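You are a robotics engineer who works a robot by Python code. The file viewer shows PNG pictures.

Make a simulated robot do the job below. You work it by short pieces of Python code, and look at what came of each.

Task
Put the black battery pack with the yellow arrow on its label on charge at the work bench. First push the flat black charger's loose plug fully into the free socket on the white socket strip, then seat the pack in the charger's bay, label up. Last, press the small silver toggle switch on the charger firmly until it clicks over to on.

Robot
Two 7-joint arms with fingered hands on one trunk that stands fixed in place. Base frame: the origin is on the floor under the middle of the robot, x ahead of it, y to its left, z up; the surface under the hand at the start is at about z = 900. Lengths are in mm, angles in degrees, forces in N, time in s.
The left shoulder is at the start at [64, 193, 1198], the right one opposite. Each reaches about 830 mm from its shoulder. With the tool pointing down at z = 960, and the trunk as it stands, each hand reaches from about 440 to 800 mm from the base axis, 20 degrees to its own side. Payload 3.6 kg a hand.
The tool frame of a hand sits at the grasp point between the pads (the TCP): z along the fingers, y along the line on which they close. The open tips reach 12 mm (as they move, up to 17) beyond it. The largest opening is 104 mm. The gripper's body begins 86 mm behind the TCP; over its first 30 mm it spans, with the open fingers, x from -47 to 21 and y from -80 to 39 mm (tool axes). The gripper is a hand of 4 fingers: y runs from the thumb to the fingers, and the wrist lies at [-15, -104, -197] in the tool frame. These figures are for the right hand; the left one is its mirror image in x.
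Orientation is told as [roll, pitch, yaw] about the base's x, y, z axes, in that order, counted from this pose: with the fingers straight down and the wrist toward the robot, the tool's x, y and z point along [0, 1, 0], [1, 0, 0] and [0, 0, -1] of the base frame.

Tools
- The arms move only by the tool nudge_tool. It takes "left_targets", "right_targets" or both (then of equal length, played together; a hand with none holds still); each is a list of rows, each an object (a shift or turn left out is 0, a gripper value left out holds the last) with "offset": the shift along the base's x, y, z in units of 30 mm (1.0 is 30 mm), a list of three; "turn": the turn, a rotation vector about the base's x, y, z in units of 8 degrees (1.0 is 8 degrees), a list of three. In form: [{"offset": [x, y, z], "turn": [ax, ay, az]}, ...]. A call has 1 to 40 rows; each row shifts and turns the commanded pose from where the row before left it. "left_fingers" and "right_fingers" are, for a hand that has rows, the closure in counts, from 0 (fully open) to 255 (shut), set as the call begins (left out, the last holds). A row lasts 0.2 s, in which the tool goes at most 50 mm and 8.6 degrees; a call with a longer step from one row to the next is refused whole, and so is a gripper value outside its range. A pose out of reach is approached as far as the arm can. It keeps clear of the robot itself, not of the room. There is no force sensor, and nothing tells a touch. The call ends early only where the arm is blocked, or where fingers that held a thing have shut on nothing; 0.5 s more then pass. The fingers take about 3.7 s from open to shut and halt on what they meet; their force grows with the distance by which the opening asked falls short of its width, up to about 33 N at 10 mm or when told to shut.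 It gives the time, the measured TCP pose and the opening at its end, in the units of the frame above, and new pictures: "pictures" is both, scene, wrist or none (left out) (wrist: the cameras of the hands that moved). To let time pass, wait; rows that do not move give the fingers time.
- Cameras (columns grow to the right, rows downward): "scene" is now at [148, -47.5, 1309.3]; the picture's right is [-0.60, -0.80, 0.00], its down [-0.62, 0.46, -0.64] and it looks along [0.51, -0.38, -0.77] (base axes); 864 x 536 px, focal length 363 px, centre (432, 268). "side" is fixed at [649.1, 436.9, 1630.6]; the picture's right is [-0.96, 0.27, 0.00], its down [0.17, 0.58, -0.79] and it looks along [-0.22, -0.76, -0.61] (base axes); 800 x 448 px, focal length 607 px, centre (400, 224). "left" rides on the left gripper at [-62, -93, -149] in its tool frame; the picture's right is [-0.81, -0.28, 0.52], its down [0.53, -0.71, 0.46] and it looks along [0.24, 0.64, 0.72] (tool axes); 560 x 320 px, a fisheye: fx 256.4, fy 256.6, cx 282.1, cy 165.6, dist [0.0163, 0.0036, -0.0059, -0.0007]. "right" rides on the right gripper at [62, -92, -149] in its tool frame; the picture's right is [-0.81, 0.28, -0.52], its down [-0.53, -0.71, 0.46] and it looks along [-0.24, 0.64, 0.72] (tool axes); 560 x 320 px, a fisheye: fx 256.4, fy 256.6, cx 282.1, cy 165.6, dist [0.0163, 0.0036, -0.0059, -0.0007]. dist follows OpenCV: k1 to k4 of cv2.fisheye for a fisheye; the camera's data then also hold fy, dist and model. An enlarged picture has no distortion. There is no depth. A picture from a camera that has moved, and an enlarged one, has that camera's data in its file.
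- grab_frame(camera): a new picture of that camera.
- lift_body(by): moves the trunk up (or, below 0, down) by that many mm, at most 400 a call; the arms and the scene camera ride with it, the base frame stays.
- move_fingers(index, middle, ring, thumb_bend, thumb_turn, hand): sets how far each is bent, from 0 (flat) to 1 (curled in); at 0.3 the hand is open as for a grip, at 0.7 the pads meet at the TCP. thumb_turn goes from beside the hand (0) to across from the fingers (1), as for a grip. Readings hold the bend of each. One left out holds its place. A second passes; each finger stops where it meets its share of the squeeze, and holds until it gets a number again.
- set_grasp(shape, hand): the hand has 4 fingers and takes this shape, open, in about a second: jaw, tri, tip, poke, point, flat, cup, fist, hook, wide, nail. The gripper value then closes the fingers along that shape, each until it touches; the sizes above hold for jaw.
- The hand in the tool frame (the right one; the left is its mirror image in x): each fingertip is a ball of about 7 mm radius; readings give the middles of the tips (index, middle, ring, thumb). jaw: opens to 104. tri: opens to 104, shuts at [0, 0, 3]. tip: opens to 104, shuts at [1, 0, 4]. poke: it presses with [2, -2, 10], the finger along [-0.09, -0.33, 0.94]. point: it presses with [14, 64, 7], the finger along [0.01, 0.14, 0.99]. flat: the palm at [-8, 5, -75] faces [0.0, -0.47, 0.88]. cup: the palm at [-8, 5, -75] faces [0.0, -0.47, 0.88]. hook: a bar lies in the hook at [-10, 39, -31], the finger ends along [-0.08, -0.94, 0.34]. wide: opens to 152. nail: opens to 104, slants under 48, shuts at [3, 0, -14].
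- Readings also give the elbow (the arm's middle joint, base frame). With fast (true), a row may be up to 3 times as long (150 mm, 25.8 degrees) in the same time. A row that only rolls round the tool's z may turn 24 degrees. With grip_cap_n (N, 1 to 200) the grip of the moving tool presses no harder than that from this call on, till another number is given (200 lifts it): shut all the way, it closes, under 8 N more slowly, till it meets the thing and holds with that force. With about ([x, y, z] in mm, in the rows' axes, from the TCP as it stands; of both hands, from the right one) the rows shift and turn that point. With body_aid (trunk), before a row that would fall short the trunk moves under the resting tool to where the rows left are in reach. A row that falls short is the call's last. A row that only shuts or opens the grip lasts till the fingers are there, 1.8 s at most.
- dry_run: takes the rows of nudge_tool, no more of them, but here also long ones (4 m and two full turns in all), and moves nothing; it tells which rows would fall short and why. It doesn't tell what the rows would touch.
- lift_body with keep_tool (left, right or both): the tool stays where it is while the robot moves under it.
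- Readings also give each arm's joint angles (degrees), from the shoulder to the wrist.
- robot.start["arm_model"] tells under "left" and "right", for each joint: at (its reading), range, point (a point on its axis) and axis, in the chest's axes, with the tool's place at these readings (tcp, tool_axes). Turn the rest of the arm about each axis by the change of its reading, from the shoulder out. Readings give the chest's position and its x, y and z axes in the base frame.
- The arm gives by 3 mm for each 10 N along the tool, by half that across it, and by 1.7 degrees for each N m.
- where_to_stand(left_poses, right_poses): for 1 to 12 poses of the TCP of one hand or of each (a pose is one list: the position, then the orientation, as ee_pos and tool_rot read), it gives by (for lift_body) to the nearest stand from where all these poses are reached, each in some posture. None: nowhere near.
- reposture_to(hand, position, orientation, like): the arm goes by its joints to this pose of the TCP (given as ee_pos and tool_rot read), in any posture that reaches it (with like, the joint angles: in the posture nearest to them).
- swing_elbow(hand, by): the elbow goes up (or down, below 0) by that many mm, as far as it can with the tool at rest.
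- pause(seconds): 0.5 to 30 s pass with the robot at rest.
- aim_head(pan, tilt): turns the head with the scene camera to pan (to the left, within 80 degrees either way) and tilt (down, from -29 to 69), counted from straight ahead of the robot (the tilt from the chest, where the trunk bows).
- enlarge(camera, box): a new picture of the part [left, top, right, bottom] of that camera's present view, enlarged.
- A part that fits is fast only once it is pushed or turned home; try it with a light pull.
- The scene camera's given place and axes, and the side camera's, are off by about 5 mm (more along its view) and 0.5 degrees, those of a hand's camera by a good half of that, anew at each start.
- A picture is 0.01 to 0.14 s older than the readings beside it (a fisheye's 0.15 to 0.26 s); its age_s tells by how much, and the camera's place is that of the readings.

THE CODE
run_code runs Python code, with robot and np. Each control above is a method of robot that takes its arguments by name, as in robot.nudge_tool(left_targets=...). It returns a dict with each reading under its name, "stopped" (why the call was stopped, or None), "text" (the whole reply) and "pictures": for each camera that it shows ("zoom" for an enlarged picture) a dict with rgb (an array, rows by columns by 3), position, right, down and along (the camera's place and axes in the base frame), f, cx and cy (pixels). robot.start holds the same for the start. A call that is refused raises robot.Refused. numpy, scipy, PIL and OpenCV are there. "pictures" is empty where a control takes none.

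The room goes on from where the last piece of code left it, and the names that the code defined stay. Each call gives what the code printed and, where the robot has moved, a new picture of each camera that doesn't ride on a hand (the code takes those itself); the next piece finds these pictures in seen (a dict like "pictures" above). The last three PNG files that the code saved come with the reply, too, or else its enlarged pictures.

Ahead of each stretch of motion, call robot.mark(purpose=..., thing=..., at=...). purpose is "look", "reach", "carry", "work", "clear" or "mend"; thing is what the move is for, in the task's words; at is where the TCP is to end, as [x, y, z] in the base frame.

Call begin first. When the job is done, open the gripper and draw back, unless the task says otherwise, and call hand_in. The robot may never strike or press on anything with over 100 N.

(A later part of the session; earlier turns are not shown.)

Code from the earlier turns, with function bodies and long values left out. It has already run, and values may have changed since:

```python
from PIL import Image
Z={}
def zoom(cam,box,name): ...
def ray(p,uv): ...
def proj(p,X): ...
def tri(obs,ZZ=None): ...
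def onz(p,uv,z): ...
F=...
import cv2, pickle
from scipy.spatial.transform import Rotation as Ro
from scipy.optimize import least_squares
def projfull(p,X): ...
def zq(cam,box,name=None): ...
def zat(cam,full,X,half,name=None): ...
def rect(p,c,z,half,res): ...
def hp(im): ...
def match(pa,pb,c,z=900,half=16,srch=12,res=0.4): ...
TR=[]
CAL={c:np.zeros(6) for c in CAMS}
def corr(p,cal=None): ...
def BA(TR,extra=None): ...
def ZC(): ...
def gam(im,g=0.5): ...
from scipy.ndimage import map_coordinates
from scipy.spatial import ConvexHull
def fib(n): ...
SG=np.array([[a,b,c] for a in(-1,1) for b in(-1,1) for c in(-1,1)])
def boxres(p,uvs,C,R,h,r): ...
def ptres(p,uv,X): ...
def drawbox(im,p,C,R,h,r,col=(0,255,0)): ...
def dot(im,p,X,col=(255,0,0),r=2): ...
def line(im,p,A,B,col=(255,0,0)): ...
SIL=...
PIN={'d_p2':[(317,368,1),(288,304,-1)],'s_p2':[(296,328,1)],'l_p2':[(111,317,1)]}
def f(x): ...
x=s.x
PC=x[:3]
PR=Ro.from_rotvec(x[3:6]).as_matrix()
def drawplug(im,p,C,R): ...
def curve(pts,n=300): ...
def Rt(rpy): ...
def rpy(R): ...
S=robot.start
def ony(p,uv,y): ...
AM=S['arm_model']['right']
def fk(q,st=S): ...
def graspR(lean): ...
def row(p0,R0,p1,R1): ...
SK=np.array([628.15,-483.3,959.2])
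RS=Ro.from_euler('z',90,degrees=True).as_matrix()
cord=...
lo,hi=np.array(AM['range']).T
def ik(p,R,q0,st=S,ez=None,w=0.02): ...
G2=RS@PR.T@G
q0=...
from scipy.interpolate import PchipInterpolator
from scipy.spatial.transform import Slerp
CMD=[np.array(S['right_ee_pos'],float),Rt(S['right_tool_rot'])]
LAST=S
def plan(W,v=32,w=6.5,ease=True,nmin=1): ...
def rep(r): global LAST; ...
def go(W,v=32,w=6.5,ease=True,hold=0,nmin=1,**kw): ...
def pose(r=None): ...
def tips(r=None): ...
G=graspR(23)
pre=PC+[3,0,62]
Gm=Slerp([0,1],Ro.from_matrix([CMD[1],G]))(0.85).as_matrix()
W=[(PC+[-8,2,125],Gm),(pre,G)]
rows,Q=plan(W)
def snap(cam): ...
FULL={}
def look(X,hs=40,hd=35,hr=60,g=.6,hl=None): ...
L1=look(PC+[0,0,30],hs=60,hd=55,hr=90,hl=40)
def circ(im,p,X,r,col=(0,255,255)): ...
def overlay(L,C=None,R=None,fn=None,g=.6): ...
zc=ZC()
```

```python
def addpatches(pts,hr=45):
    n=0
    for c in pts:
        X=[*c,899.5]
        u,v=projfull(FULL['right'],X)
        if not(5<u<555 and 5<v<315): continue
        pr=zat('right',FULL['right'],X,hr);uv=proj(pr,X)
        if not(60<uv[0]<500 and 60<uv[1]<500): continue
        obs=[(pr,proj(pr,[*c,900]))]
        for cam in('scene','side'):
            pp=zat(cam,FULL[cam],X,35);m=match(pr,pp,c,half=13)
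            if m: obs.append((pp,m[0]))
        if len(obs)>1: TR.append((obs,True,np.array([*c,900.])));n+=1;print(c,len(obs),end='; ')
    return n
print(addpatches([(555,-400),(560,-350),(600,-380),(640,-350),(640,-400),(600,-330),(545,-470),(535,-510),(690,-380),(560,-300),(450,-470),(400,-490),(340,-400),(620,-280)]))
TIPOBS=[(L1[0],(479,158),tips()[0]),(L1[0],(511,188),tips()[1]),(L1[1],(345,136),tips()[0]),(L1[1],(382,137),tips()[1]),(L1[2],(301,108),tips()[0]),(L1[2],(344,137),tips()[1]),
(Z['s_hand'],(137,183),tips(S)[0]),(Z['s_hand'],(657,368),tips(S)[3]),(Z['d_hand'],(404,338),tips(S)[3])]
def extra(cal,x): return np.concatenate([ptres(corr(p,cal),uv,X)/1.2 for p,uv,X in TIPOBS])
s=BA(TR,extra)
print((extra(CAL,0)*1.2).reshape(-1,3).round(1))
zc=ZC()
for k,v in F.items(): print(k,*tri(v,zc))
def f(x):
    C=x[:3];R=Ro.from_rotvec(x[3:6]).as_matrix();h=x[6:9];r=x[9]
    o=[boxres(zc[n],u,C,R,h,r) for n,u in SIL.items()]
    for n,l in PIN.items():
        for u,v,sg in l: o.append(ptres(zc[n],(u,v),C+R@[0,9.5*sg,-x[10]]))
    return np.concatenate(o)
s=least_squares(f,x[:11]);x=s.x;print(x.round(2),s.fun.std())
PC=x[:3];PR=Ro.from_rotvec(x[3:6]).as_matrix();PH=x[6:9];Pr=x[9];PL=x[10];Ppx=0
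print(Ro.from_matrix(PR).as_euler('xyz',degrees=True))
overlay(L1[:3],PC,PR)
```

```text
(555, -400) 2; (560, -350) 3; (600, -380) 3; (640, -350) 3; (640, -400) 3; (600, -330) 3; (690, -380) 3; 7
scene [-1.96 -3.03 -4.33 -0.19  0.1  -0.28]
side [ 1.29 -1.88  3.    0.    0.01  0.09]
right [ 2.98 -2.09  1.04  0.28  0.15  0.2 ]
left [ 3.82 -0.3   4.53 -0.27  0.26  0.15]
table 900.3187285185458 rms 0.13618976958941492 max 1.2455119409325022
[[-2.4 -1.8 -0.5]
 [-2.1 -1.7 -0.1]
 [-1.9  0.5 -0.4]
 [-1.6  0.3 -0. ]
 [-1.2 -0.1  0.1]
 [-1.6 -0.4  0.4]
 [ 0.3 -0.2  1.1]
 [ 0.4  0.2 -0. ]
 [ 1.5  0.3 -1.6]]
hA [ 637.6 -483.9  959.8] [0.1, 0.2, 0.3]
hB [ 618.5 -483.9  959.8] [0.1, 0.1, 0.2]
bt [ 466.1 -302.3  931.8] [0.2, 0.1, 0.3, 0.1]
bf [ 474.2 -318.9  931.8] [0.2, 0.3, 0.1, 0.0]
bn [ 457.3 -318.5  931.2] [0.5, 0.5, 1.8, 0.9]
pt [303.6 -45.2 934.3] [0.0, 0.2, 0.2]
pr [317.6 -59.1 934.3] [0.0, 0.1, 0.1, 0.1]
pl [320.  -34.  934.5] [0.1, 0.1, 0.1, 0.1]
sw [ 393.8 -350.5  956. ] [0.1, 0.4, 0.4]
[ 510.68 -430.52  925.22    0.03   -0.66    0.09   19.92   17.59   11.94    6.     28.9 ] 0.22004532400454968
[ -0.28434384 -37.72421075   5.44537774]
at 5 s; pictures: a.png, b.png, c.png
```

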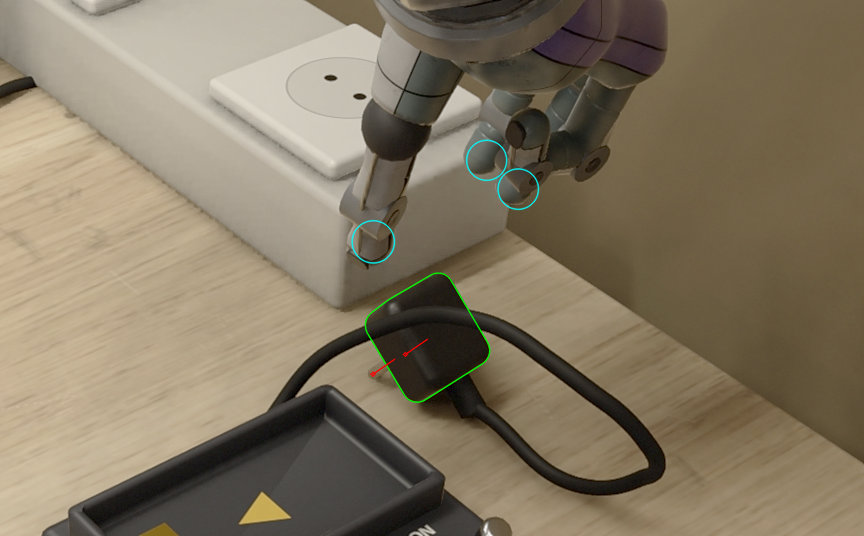

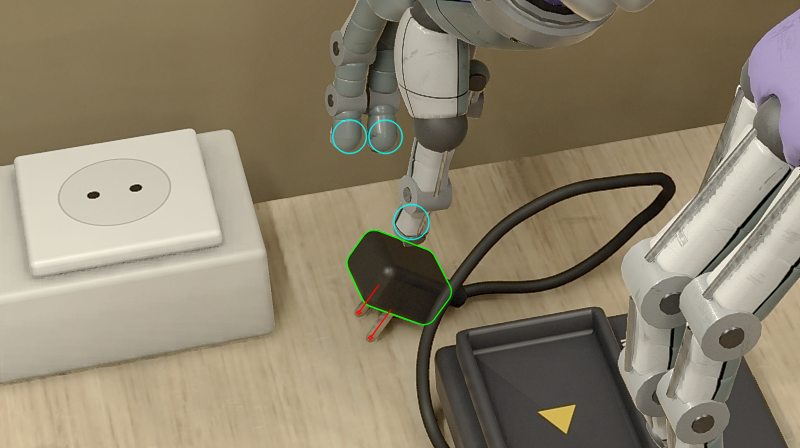

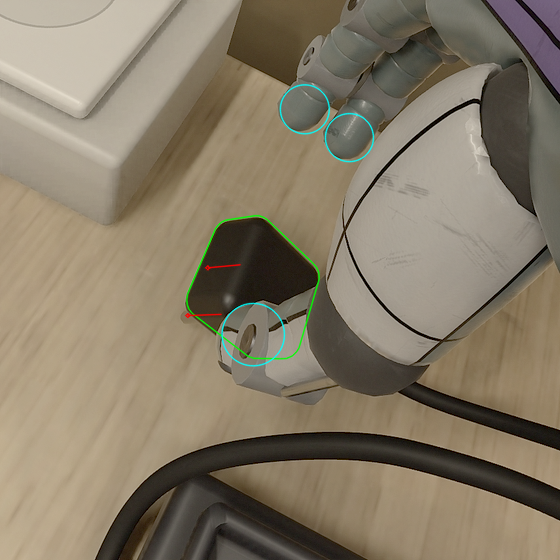

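```python
G=graspR(22)
gp=PC+1.5*PR[:,2]-4.3*G[:,2]+0.7*G[:,0]
robot.mark(purpose='reach',thing="charger's loose plug",at=gp.round(0).tolist())
r=go([(gp+[3.5,0,22],G),(gp,G)],v=14,right_fingers=136)
print(((tips()+[1.7,.5,0]-PC)@PR).round(1))
L2=look(PC+[0,0,10],hs=40,hd=35,hr=60)
overlay(L2,PC,PR)
```

```text
stop: None t 6.3 pos [508.5, -431.4, 931.4] rot [15.6, 0.0, -84.6] cmd [ 509.3 -430.6  930.7] [ 15.7  -0.2 -84.7] w 48.4
  tips [[8.5, 30.8, 3.4], [-9.1, 32.5, 3.9], [-25.2, -6.4, -55.0], [-0.3, -32.0, 2.7]] bend [0.51, 0.51, 0.95, 0.5, 1.0] 
  q [-29.6, 121.3, 27.7, 107.8, 57.5, -70.7, 146.1] elbow [223.2, -454.6, 1274.5] chest [45.6, -0.1, 1206.6]
[[  9.9 -31.1  -1.3]
 [ -6.5 -32.9   4.9]
 [  0.7   5.8  65.7]
 [  2.1  31.6   3. ]]
at 6 s; pictures: scene, side, a.png, b.png, c.png
```

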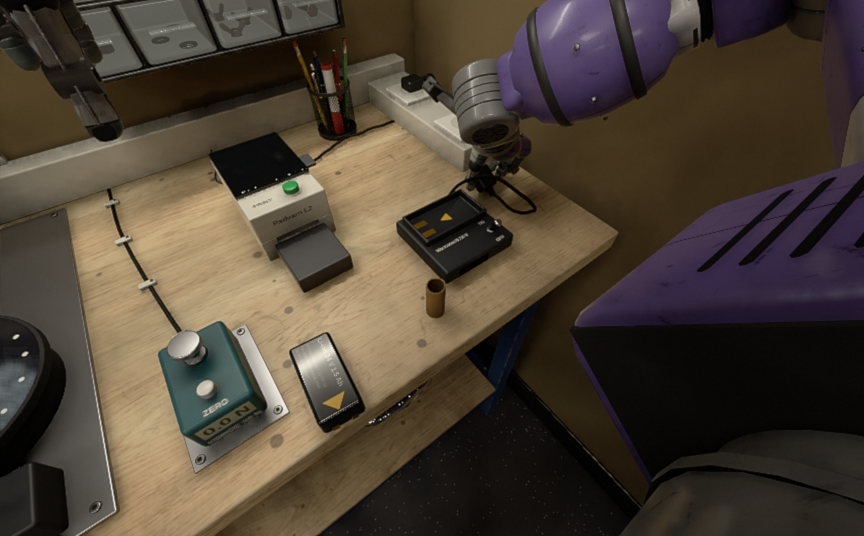

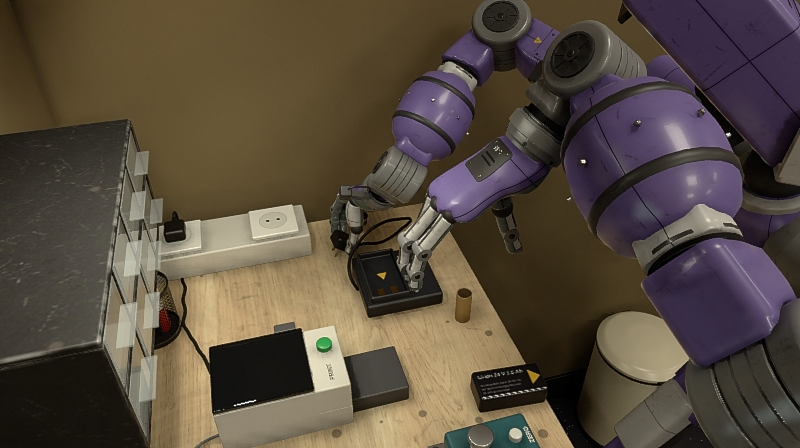

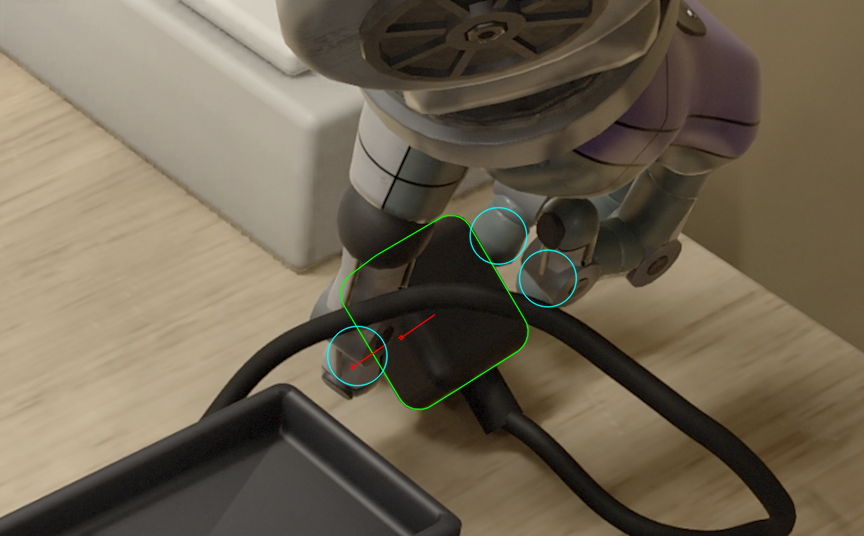

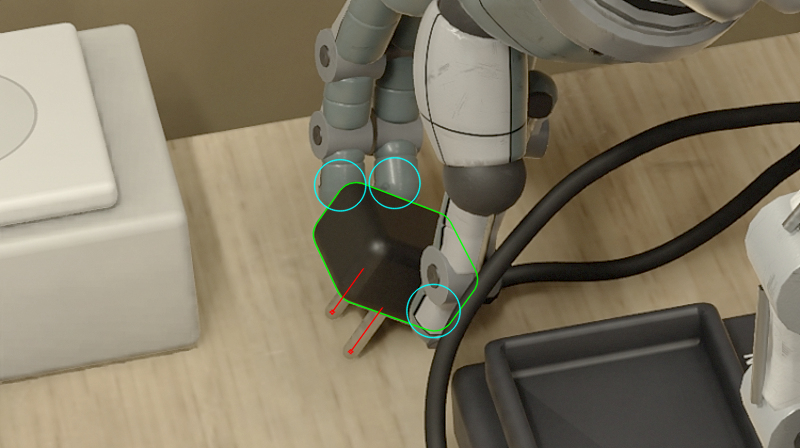

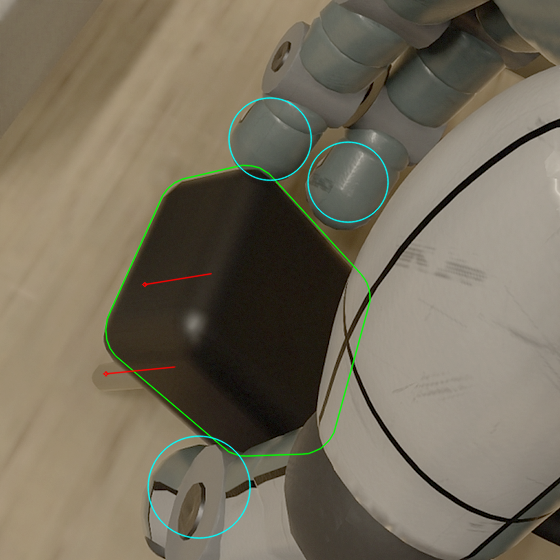

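```python
r=go([(gp+[0,0,-1.2],G)],hold=5,right_fingers=255)
print(((tips()+[1.2,.5,0]-PC)@PR).round(1))
L3=look(PC+[0,0,10],hs=40,hd=35,hr=60)
overlay(L3,PC,PR)
```

```text
stop: None t 8.0 pos [507.9, -430.5, 929.5] rot [15.7, -0.1, -84.6] cmd [ 509.3 -430.6  929.5] [ 15.7  -0.2 -84.7] w 25.3
  tips [[8.1, 21.5, 4.1], [-10.1, 22.2, 3.8], [-24.9, -7.3, -62.1], [0.5, -21.7, 3.3]] bend [0.58, 0.59, 0.99, 0.58, 1.0] 
  q [-29.8, 121.4, 27.7, 107.6, 57.3, -70.5, 146.1] elbow [222.3, -451.2, 1274.4] chest [45.7, -0.0, 1206.6]
[[  7.4 -20.8  -2.6]
 [ -9.4 -21.6   4.5]
 [  1.6   7.7  71.2]
 [  0.6  22.4   1.1]]
at 8 s; pictures: scene, side, a.png, b.png, c.png
```

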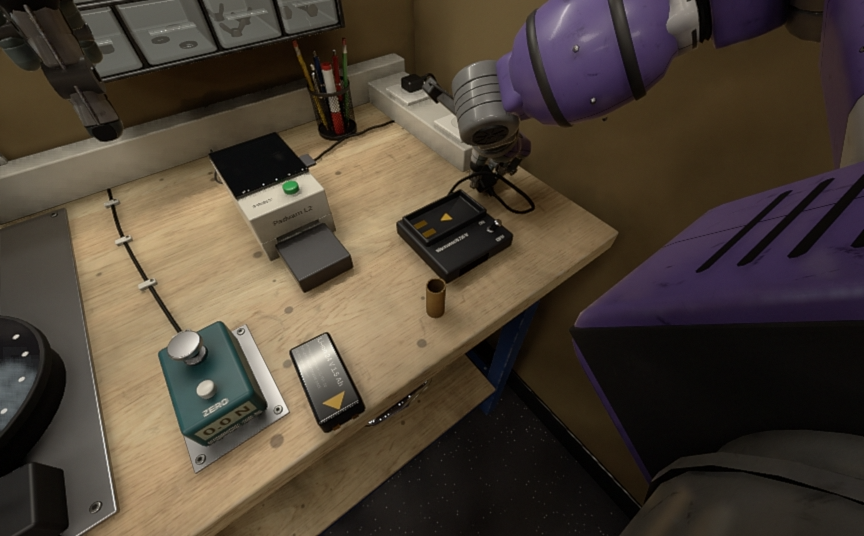

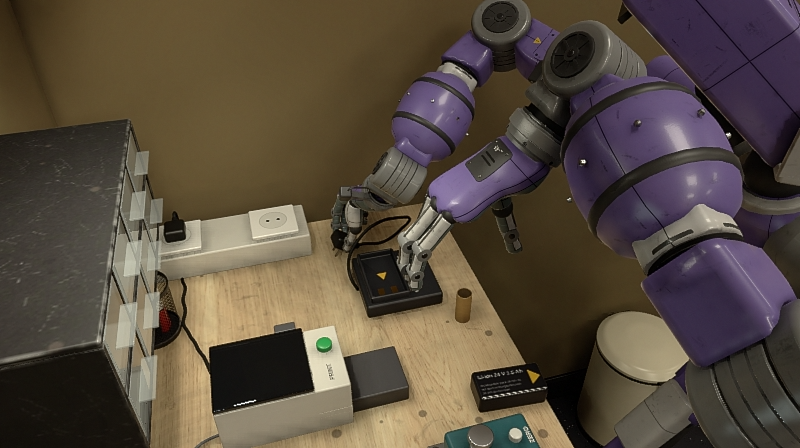

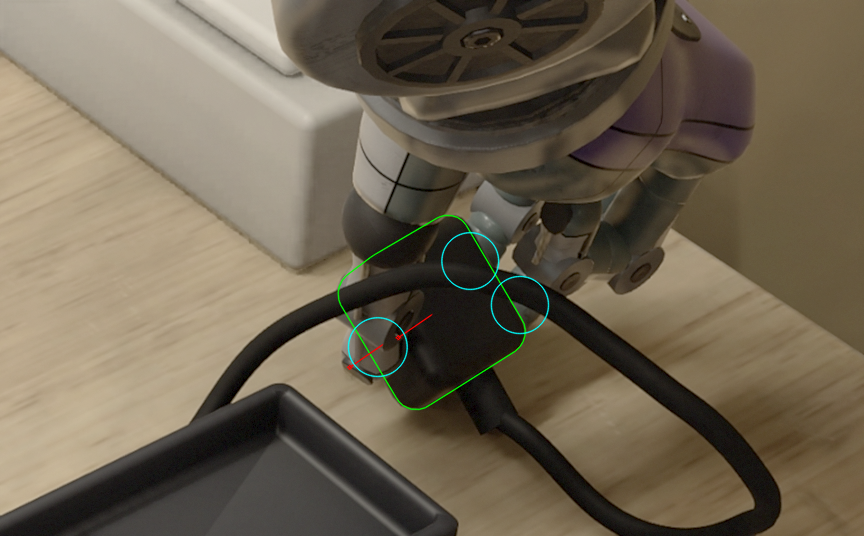

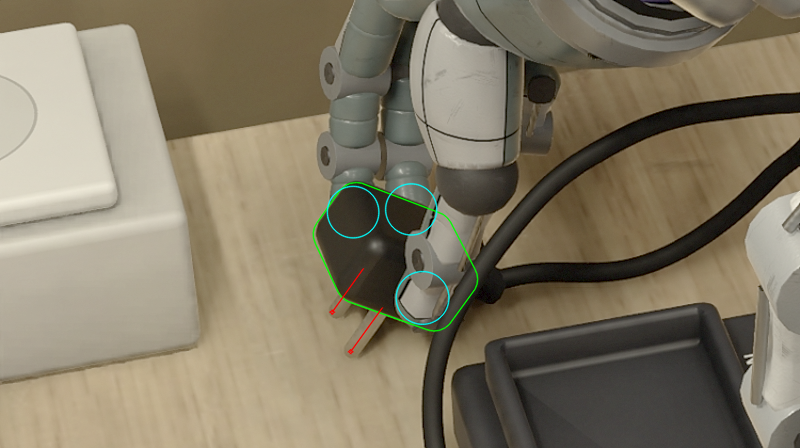

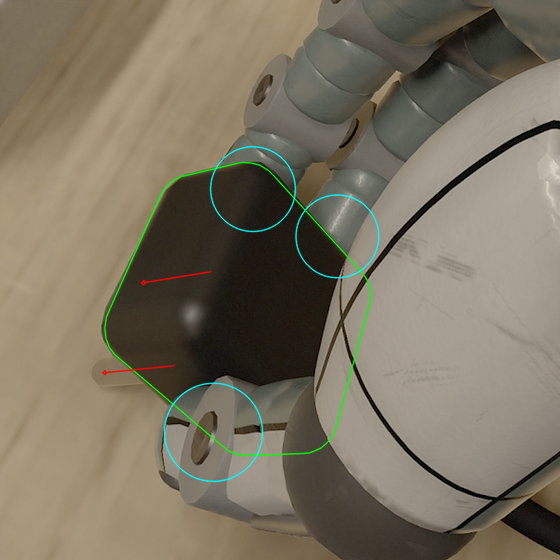

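```python
SK=np.array([628.05,-483.9,959.8])
# plug in commanded tool frame
Rel_R=CMD[1].T@PR;Rel_p=CMD[1].T@(PC-CMD[0])
def tool_for(C,R):
    Rr=R@Rel_R.T;return np.array(C)-Rr@Rel_p,Rr
sl=Slerp([0,1],Ro.from_matrix([PR,RS]))
W=[tool_for(PC+[3,-2,30],sl(0.03).as_matrix()),tool_for([535,-445,1002],sl(0.35).as_matrix()),tool_for([595,-472,1014],sl(0.8).as_matrix()),tool_for(SK+[0,0,43],RS)]
rows,Q=plan(W,v=22,w=6);print(len(rows),robot.dry_run(right_targets=rows)['text'])
robot.mark(purpose='carry',thing="charger's loose plug",at=W[-1][0].round(0).tolist())
r=go(W,v=22,w=6)
L4=look(SK+[0,0,28],hs=32,hd=32,hr=60,hl=25)
overlay(L4,SK+[0,0,43],RS)
```

```text
19 every row is in reach
right fingertips at the last pose, as now bent (base frame): [[649.0, -476.0, 1000.0], [649.0, -493.0, 1007.0], [620.0, -482.0, 1074.0], [605.0, -483.0, 1004.0]]
stop: None t 12.3 pos [627.4, -482.8, 1007.2] rot [-21.8, -0.2, -0.1] cmd [ 628.  -482.4 1007.1] [-22.   0.  -0.] w 25.1
  tips [[8.1, 21.5, 4.1], [-9.2, 22.0, 3.9], [-24.9, -4.0, -65.2], [-2.0, -22.4, 3.1]] bend [0.58, 0.59, 1.0, 0.58, 1.0] 
  q [-29.2, 130.5, 26.8, 74.5, 84.8, -34.0, 24.3] elbow [254.8, -418.1, 1300.2] chest [45.6, -0.0, 1206.6]
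at 12 s; pictures: scene, side, a.png, b.png, c.png
```

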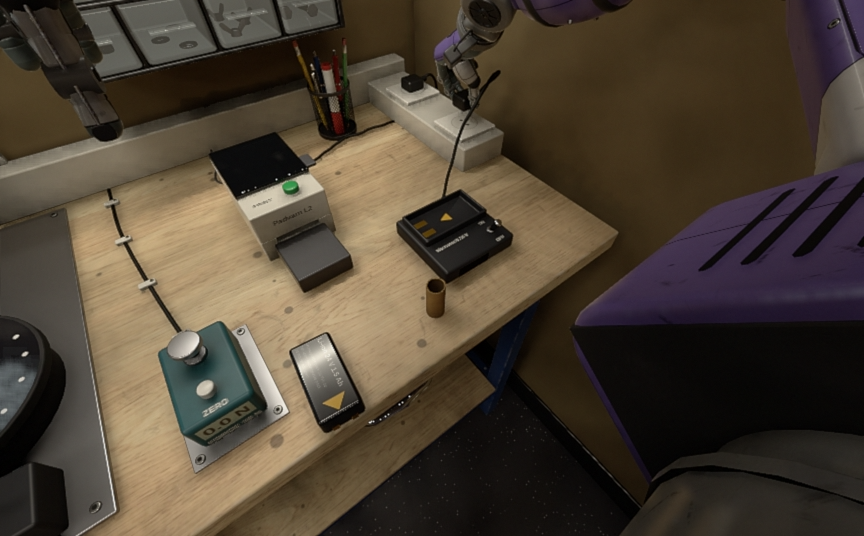

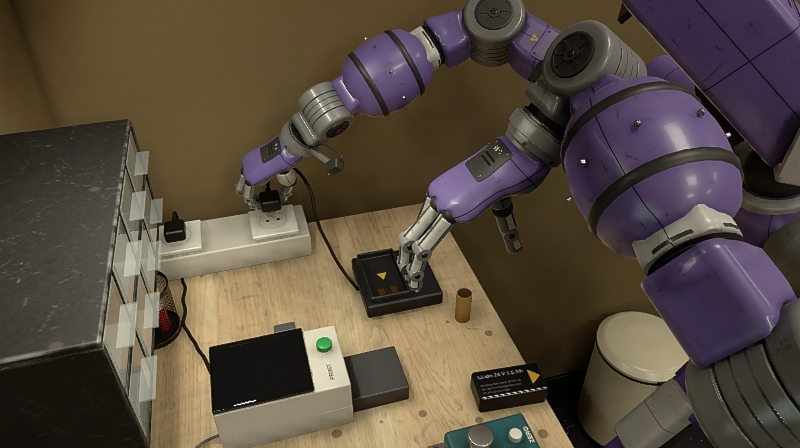

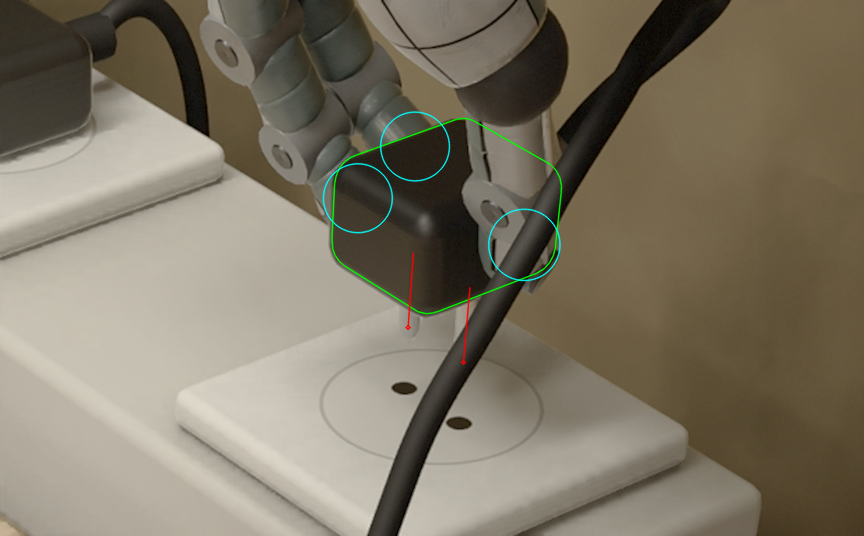

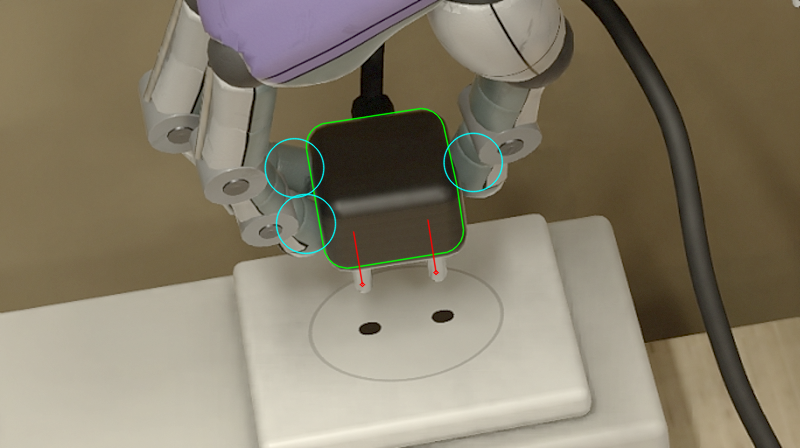

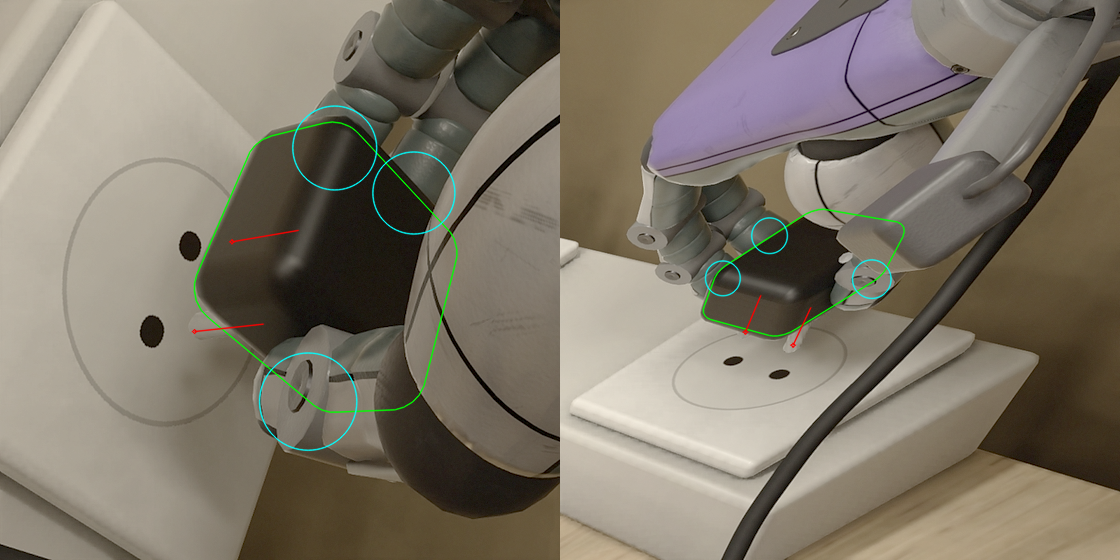

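```python
Image.fromarray(gam(np.vstack([L4[0]['rgb'][:, :800],L4[1]['rgb']]),.6)).save('a.png')
Image.fromarray(gam(np.hstack([L4[2]['rgb'],L4[3]['rgb']]),.6)).save('b.png')
a=zq('scene',[420,20,530,130]);b=zq('side',[225,130,345,235])
Image.fromarray(gam(np.vstack([a['rgb'][:, :800],b['rgb']]),.6)).save('c.png')
```

```text
at 12 s; pictures: a.png, b.png, c.png
```

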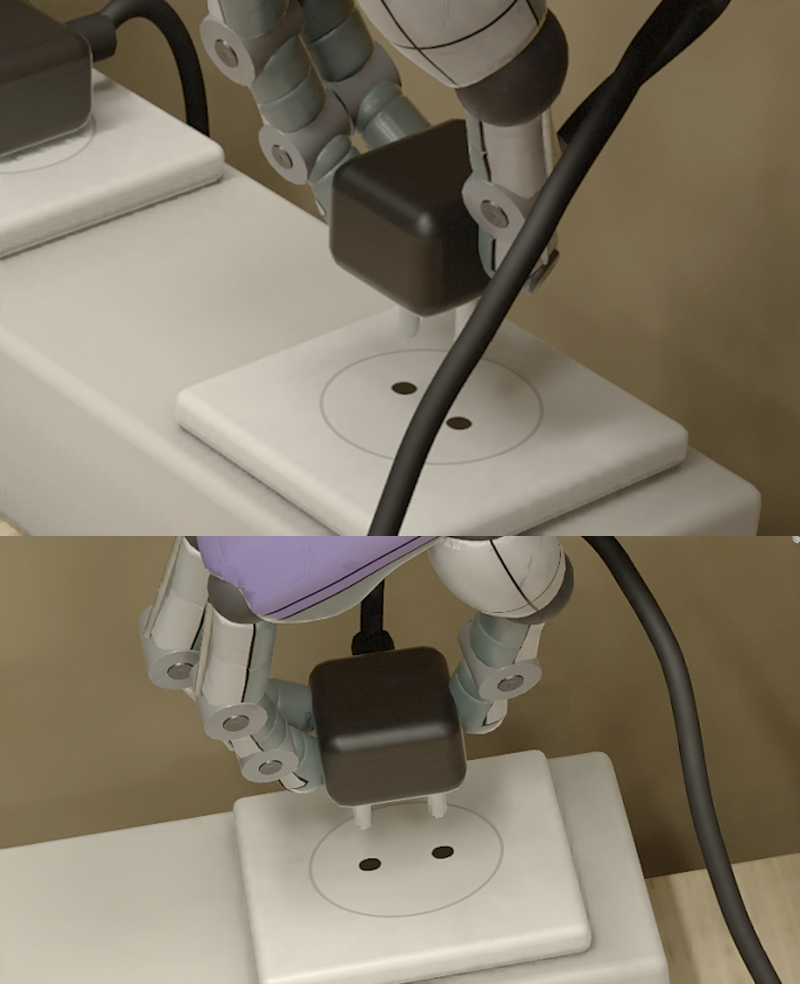

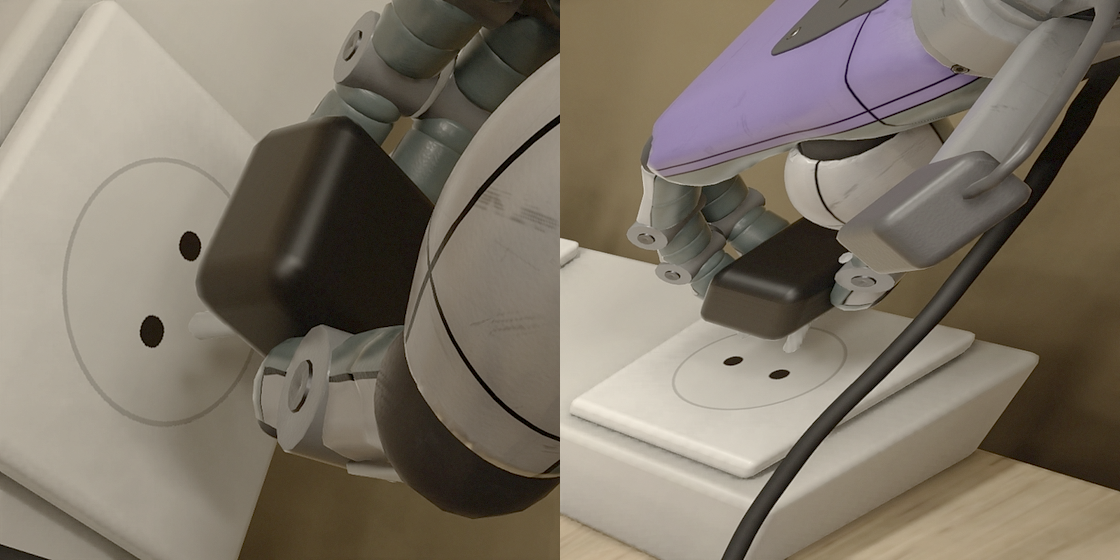

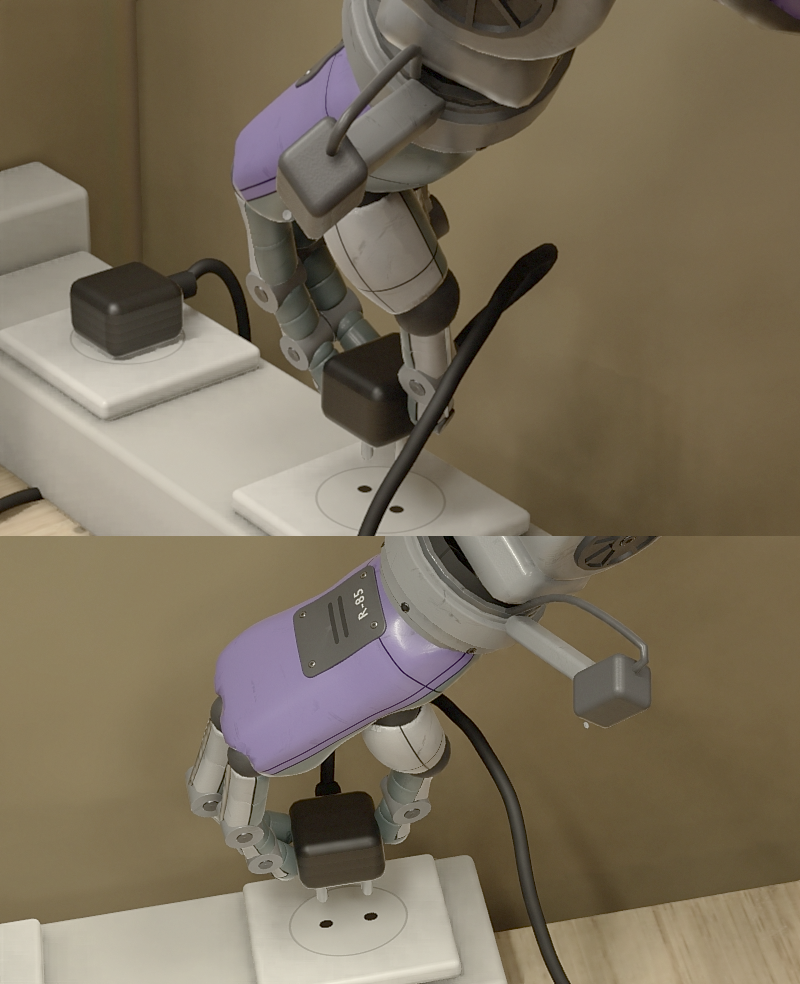

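```python
HA=SK+[9.55,0,0];HB=SK-[9.55,0,0]
def blob(p,uv,rad):
    g=p['rgb'].mean(2);u,v=int(uv[0]),int(uv[1]);w=g[v-rad:v+rad+1,u-rad:u+rad+1]
    m=(w<(w.min()+np.median(w))/2).astype(np.uint8);n,lab,st,ce=cv2.connectedComponentsWithStats(m)
    k=1+np.argmin(np.linalg.norm(ce[1:]-rad,axis=1));return ce[k]+[u-rad+.5,v-rad+.5]
def anchor(p,pts=None):
    q=corr(p);d=[]
    for H in (pts if pts is not None else (HA,HB)):
        s_=q['f']/((H-q['position'])@q['along'])
        d.append(ptres(q,blob(q,proj(q,H),int(5.5*s_)),H))
    print(p['cam'],'anchor',np.round(d,2).tolist())
    q['position']=q['position']+np.mean(d,0);return q
def snapedge(p,uv,cen,n=None,rng=5):
    g=cv2.GaussianBlur(p['rgb'].astype(np.float32).mean(2),(0,0),0.8)
    uv=np.array(uv,float)
    if n is None:
        g2=cv2.GaussianBlur(g,(0,0),2.5);gy,gx=np.gradient(g2);n=np.array([gx[int(uv[1]),int(uv[0])],gy[int(uv[1]),int(uv[0])]]);n/=np.linalg.norm(n)
    t=np.arange(-rng,rng,.1);pp=uv+t[:,None]*n
    pr=map_coordinates(g,[pp[:,1]-.5,pp[:,0]-.5],order=3);return pp[np.argmax(np.gradient(pr))]
Q4=[anchor(p) for p in L4]
S4=[[(331,225),(330,245),(337,265),(365,284),(400,305),(426,316),(450,310),(470,303),(400,138),(440,125)],
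[(325,122),(340,119),(405,112),(430,111),(445,123),(449,140),(464,215),(465,240),(452,253),(410,262),(385,266),(342,271),(328,262),(316,190),(310,140)],
[(255,150),(238,190),(220,230),(203,268),(197,290),(215,313),(245,340),(280,127),(300,122),(365,135),(400,170),(420,193)],
[(141,313),(160,324),(190,332),(220,339),(258,318),(165,270),(190,254),(225,230)]]
P4=[[(408.5,328,-1)],[(363,286,-1),(438,275,1)],[(200,326,1)],[(231,346,1)]]
S4=[[snapedge(q,uv,None,rng=3) for uv in l] for q,l in zip(Q4,S4)]
zc=ZC();SIL2={n:[snapedge(zc[n],uv,None,rng=3) for uv in l] for n,l in SIL.items()}
def pres(Qs,Ss,Ps,C,R,h,r,L):
    o=[boxres(q,u,C,R,h,r) for q,u in zip(Qs,Ss) if len(u)]
    for q,l in zip(Qs,Ps):
        for u,v,sg in l: o.append(1.5*ptres(q,(u,v),C+R@[0,9.5*sg,-L]))
    return np.concatenate(o)
rv=lambda a:Ro.from_rotvec(a).as_matrix()
def f(x):
    return np.r_[pres([zc[n] for n in SIL],[SIL2[n] for n in SIL],[PIN.get(n,[]) for n in SIL],x[:3],rv(x[3:6]),x[6:9],x[9],x[10]),pres(Q4,S4,P4,SK+x[11:14],rv(x[14:17])@RS,x[6:9],x[9],x[10])]
s=least_squares(f,np.r_[x[:11],0,0,43,0,0,0],loss='soft_l1',f_scale=.3);y=s.x
print(y[6:11].round(2),y[11:14].round(2),np.degrees(y[14:]).round(2),s.fun.std(),np.abs(s.fun).max())
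PH,Pr,PL=y[6:9],y[9],y[10];C4=SK+y[11:14];R4=rv(y[14:])@RS
print([(C4+R4@[0,9.5*sg,-PL]-SK).round(2) for sg in(1,-1)])
def ov2(Qs,C,R):
    ims=[]
    for q in Qs:
        im=gam(q['rgb'],.6).copy();drawplug(im,q,C,R);dot(im,q,HA,(255,255,0));dot(im,q,HB,(255,255,0));ims.append(im)
    for im,n in zip(ims[:2]+[np.hstack(ims[2:])],'abc'): Image.fromarray(im).save(n+'.png')
ov2(Q4,C4,R4)
```

```text
scene anchor [[0.18, 0.05, 0.19], [0.12, 0.05, 0.1]]
side anchor [[0.1, -0.1, 0.13], [-0.05, -0.07, 0.1]]
right anchor [[-1.22, 0.65, -1.2], [-1.5, 0.66, -1.2]]
left anchor [[0.06, -0.03, 0.07], [-0.03, 0.04, -0.06]]
[19.83 17.65 11.86  5.83 29.  ] [-0.65  1.32 43.22] [-1.21 -0.78 -0.19] 0.2831003399345952 2.0823366494865554
[array([-9.75,  0.74, 14.11]), array([ 9.25,  0.68, 14.37])]
at 12 s; pictures: a.png, b.png, c.png
```

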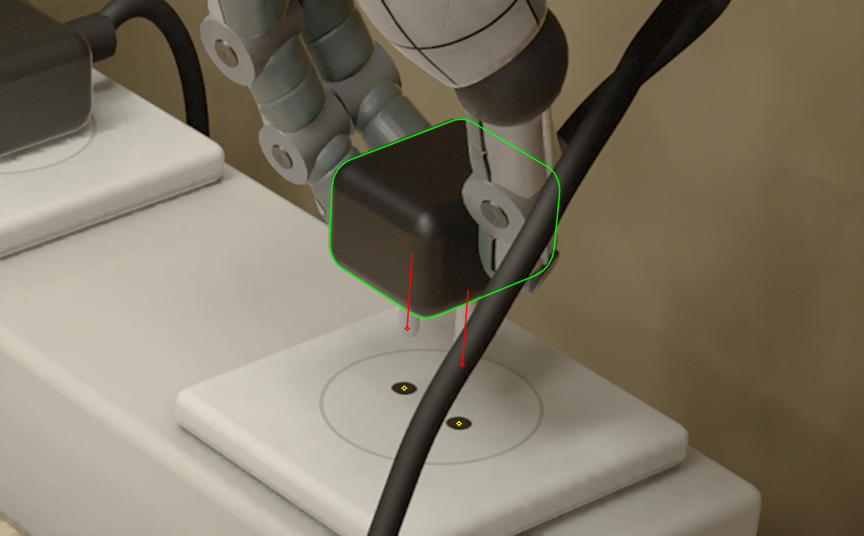

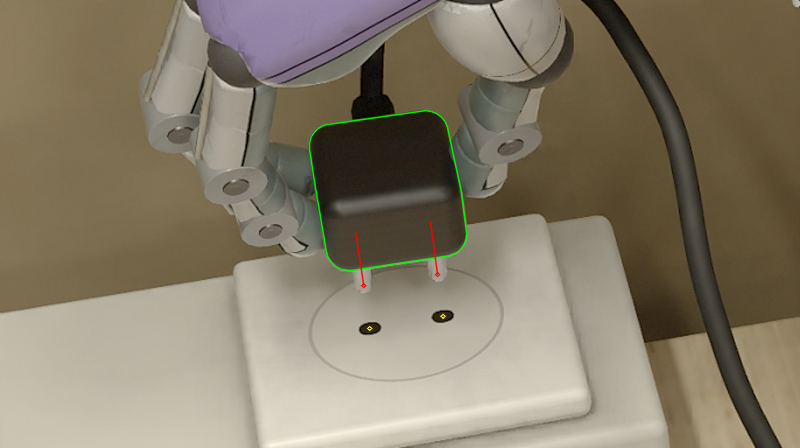

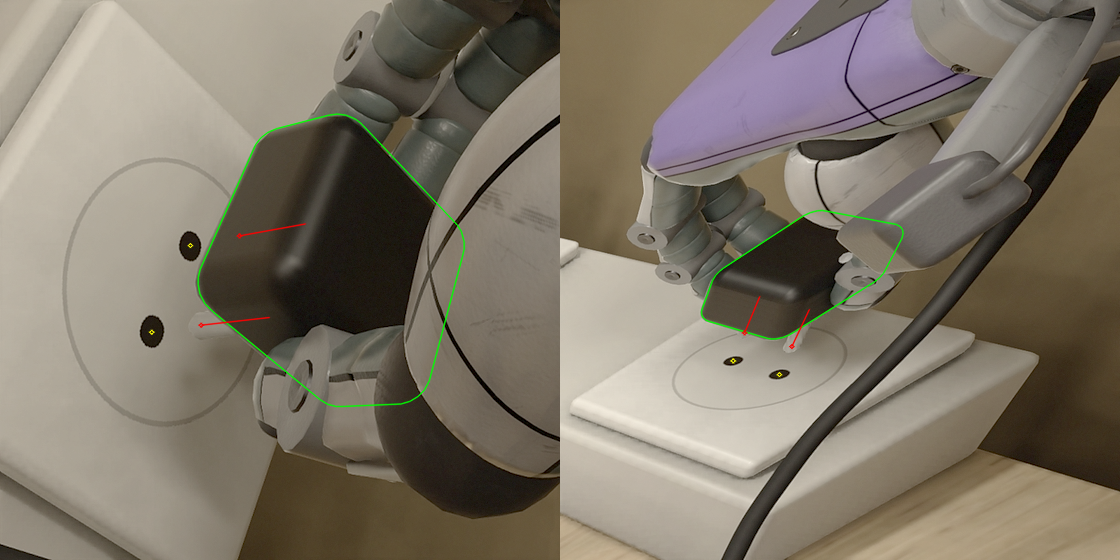

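```python
Rel_R=CMD[1].T@R4;Rel_p=CMD[1].T@(C4-CMD[0])
robot.mark(purpose='work',thing="plug into the free socket",at=tool_for(SK+[0,0,12],RS)[0].round(0).tolist())
r=go([tool_for(SK+[0,0,32.5],RS)],v=6)
L5=look(SK+[0,0,20],hs=32,hd=32,hr=60,hl=25)
def autofit(Qs,C,R,h=None,r=None,rngs=(2.0,1.0,0.6),dark=45,con=22,prior=(3,3)):
    h=PH if h is None else h;r=Pr if r is None else r
    C0,R0=C.copy(),R.copy();xx=np.zeros(6)
    gs=[cv2.GaussianBlur(q['rgb'].astype(np.float32).mean(2),(0,0),0.8) for q in Qs]
    for rg in rngs:
        Ss=[]
        for q,g in zip(Qs,gs):
            sc=q['f']/((C-q['position'])@q['along'])
            V=C+(SG*(np.array(h)-r))@R.T;pts=proj(q,(V[:,None]+r*fib(300)[None]).reshape(-1,3));hl=pts[ConvexHull(pts).vertices];hl=np.vstack([hl,hl[:1]])
            d=np.r_[0,np.cumsum(np.linalg.norm(np.diff(hl,axis=0),axis=1))];l=[]
            for a in np.linspace(0,d[-1],50,endpoint=False):
                i=np.searchsorted(d,a,'right')-1;e=(hl[i+1]-hl[i])/(d[i+1]-d[i]);uv=hl[i]+e*(a-d[i]);n=np.array([e[1],-e[0]])
                t=np.arange(-rg*sc-4,rg*sc+4,.2);pp=uv+t[:,None]*n;pr=map_coordinates(g,[pp[:,1]-.5,pp[:,0]-.5],order=1)
                gr=np.convolve(np.gradient(pr),np.ones(7)/7,'same');k=20+np.argmax(gr[20:-20])
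                if 20<k<len(t)-21 and pr[k-19]<dark and pr[k+19]-pr[k-19]>con: l.append(pp[k])
            Ss.append(l)
        def f(x): return np.r_[np.concatenate([boxres(q,u,C0+x[:3],rv(np.radians(x[3:]))@R0,h,r) for q,u in zip(Qs,Ss) if len(u)]),x[:3]*.1/prior[0],x[3:]*.1/prior[1]]
        s=least_squares(f,xx,loss='cauchy',f_scale=.25);xx=s.x;C=C0+xx[:3];R=rv(np.radians(xx[3:]))@R0
    print('fit',xx.round(2),[len(l) for l in Ss],'med',np.median(np.abs(s.fun)).round(2))
    return C,R
Q5=[corr(p) for p in L5];Q5[2]=anchor(L5[2],[HB])
autofit(Q4,SK+[0,0,43],RS)
C5,R5=autofit(Q5,SK+[0,0,32.5],RS);print([(C5+R5@[0,9.5*sg,-PL]-SK).round(2) for sg in(1,-1)])
ov2(Q5,C5,R5)
```

```text
stop: None t 13.5 pos [627.2, -483.0, 996.4] rot [-21.1, 0.9, 0.2] cmd [ 628.7 -483.8  996.3] [-20.8   0.8   0.2] w 25.1
  tips [[8.1, 21.5, 4.1], [-10.1, 21.4, 4.2], [-24.9, -4.0, -65.2], [-2.0, -22.4, 3.1]] bend [0.58, 0.59, 1.0, 0.58, 1.0] 
  q [-31.4, 130.5, 27.9, 72.6, 87.8, -33.7, 20.9] elbow [253.5, -421.4, 1293.1] chest [45.6, -0.0, 1206.6]
right anchor [[0.3, 0.07, 0.11]]
fit [-0.62  1.35  0.31 -0.86 -0.77  0.23] [28, 35, 28, 22] med 0.13
fit [-0.68 -0.53  0.1   0.47  0.84  0.07] [28, 37, 24, 20] med 0.15
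[array([-10.61,  -0.3 ,   3.75]), array([ 8.39, -0.28,  3.47])]
at 14 s; pictures: scene, side, a.png, b.png, c.png
```

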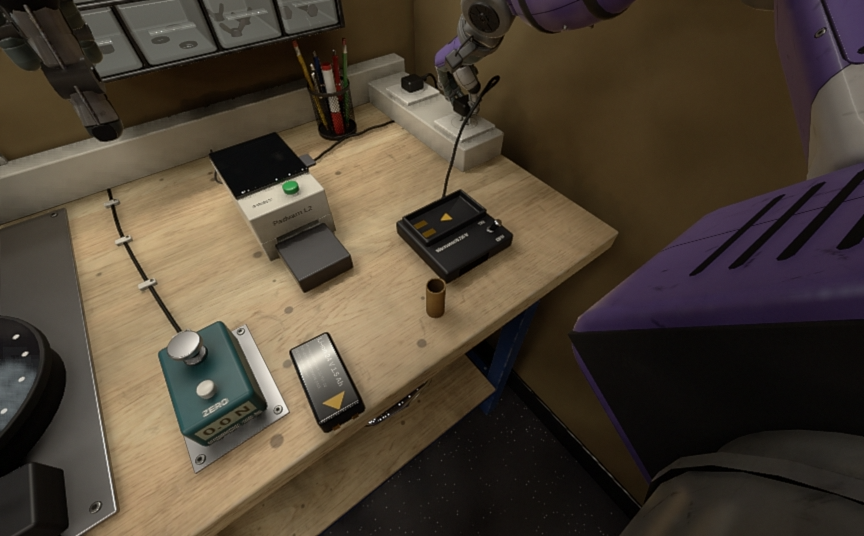

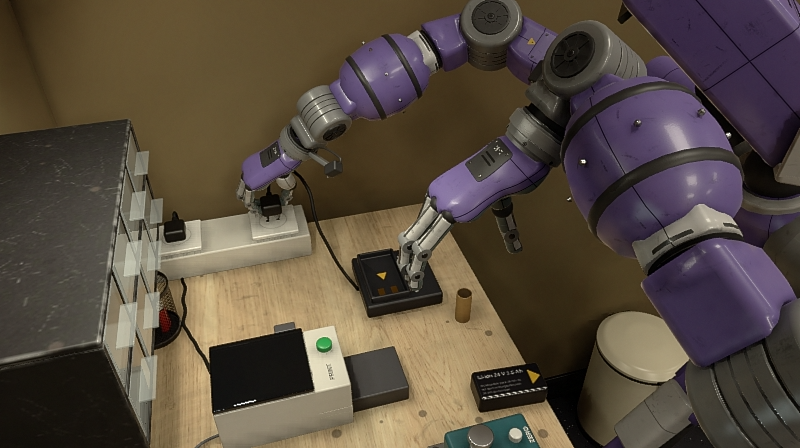

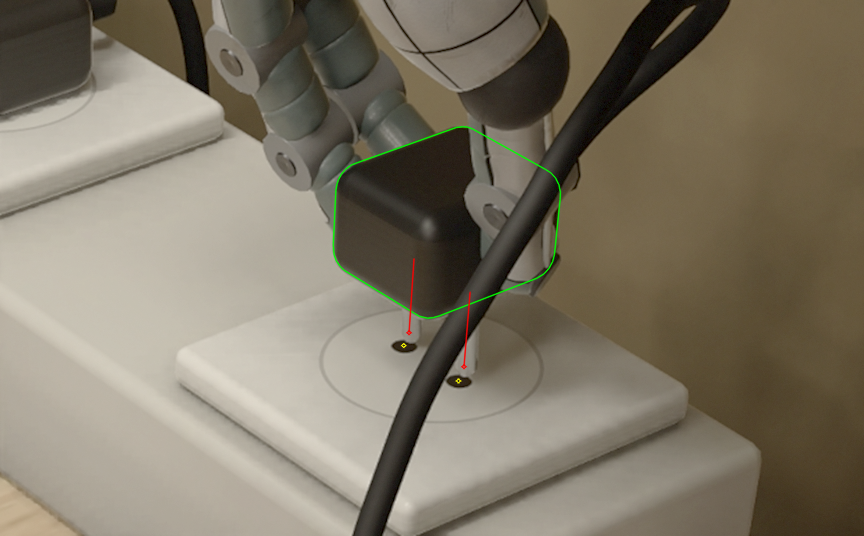

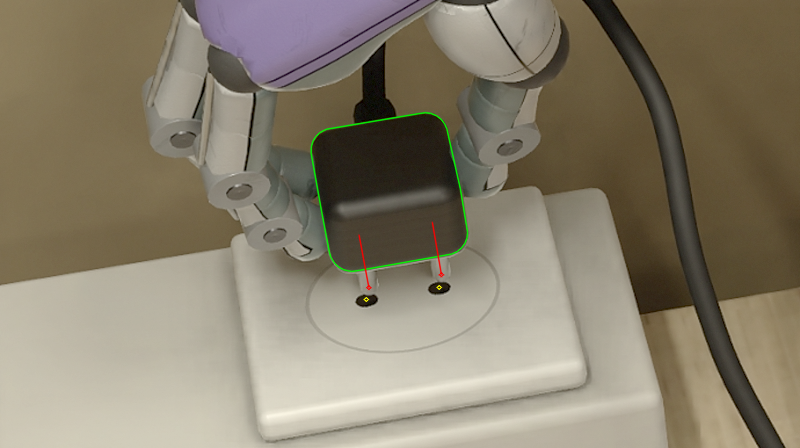

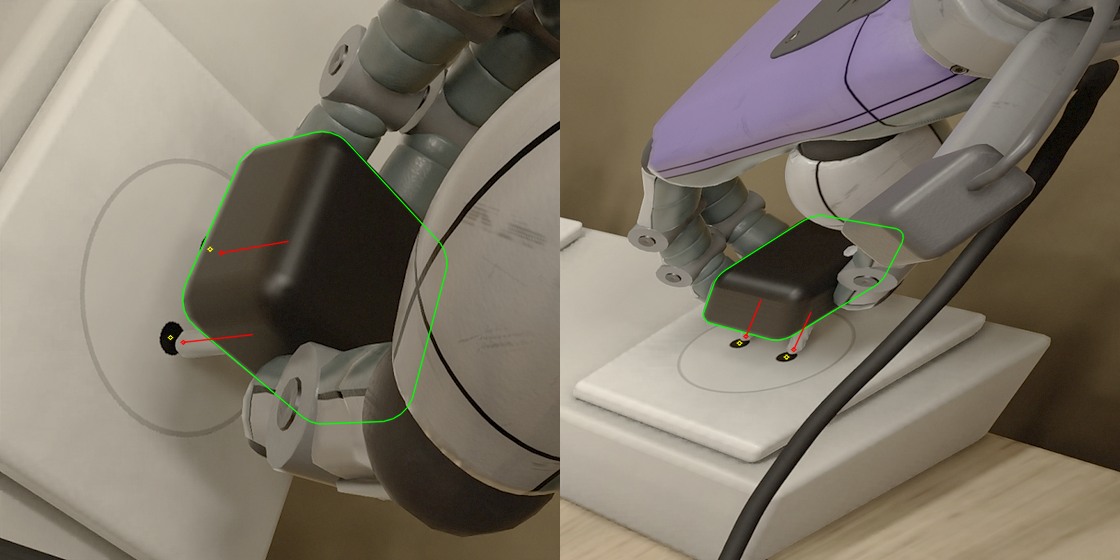

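```python
p0=CMD[0].copy();Rr=rv(np.radians([0,-0.4,0]))@CMD[1]
r=go([(p0+[0.8,0.4,-1],Rr),(p0+[0.8,0.4,-10],Rr)],v=2.5,ease=False)
L6=look(SK+[0,0,20],hs=32,hd=32,hr=60,hl=25)
Q6=[corr(p) for p in L6]
C6,R6=autofit([Q6[i] for i in(0,1,3)],SK+[0,0,32.6+LAST['right_ee_pos'][2]-996.4],RS,rngs=(3,1.5,.7));print(C6-SK,[(C6+R6@[0,9.5*sg,-PL]-SK).round(2) for sg in(1,-1)])
ov2(Q6,C6,R6)
```

```text
stop: None t 14.8 pos [627.5, -482.3, 988.4] rot [-20.7, 0.6, 0.2] cmd [ 629.5 -483.4  986.3] [-20.8   0.4   0.2] w 25.1
  tips [[6.6, 22.7, 3.7], [-10.1, 21.4, 4.2], [-24.9, -4.0, -65.2], [-2.0, -22.4, 3.1]] bend [0.59, 0.59, 1.0, 0.58, 1.0] 
  q [-32.6, 130.5, 27.9, 72.3, 87.0, -32.3, 22.2] elbow [258.9, -420.8, 1289.9] chest [45.2, 0.3, 1206.7]
fit [ 0.53 -0.02  0.52  2.17  0.5   0.26] [28, 32, 20] med 0.11
[ 0.53042949 -0.02338882 25.11542799] [array([-9.23,  1.03, -3.78]), array([ 9.77,  1.12, -3.94])]
at 15 s; pictures: scene, side, a.png, b.png, c.png
```

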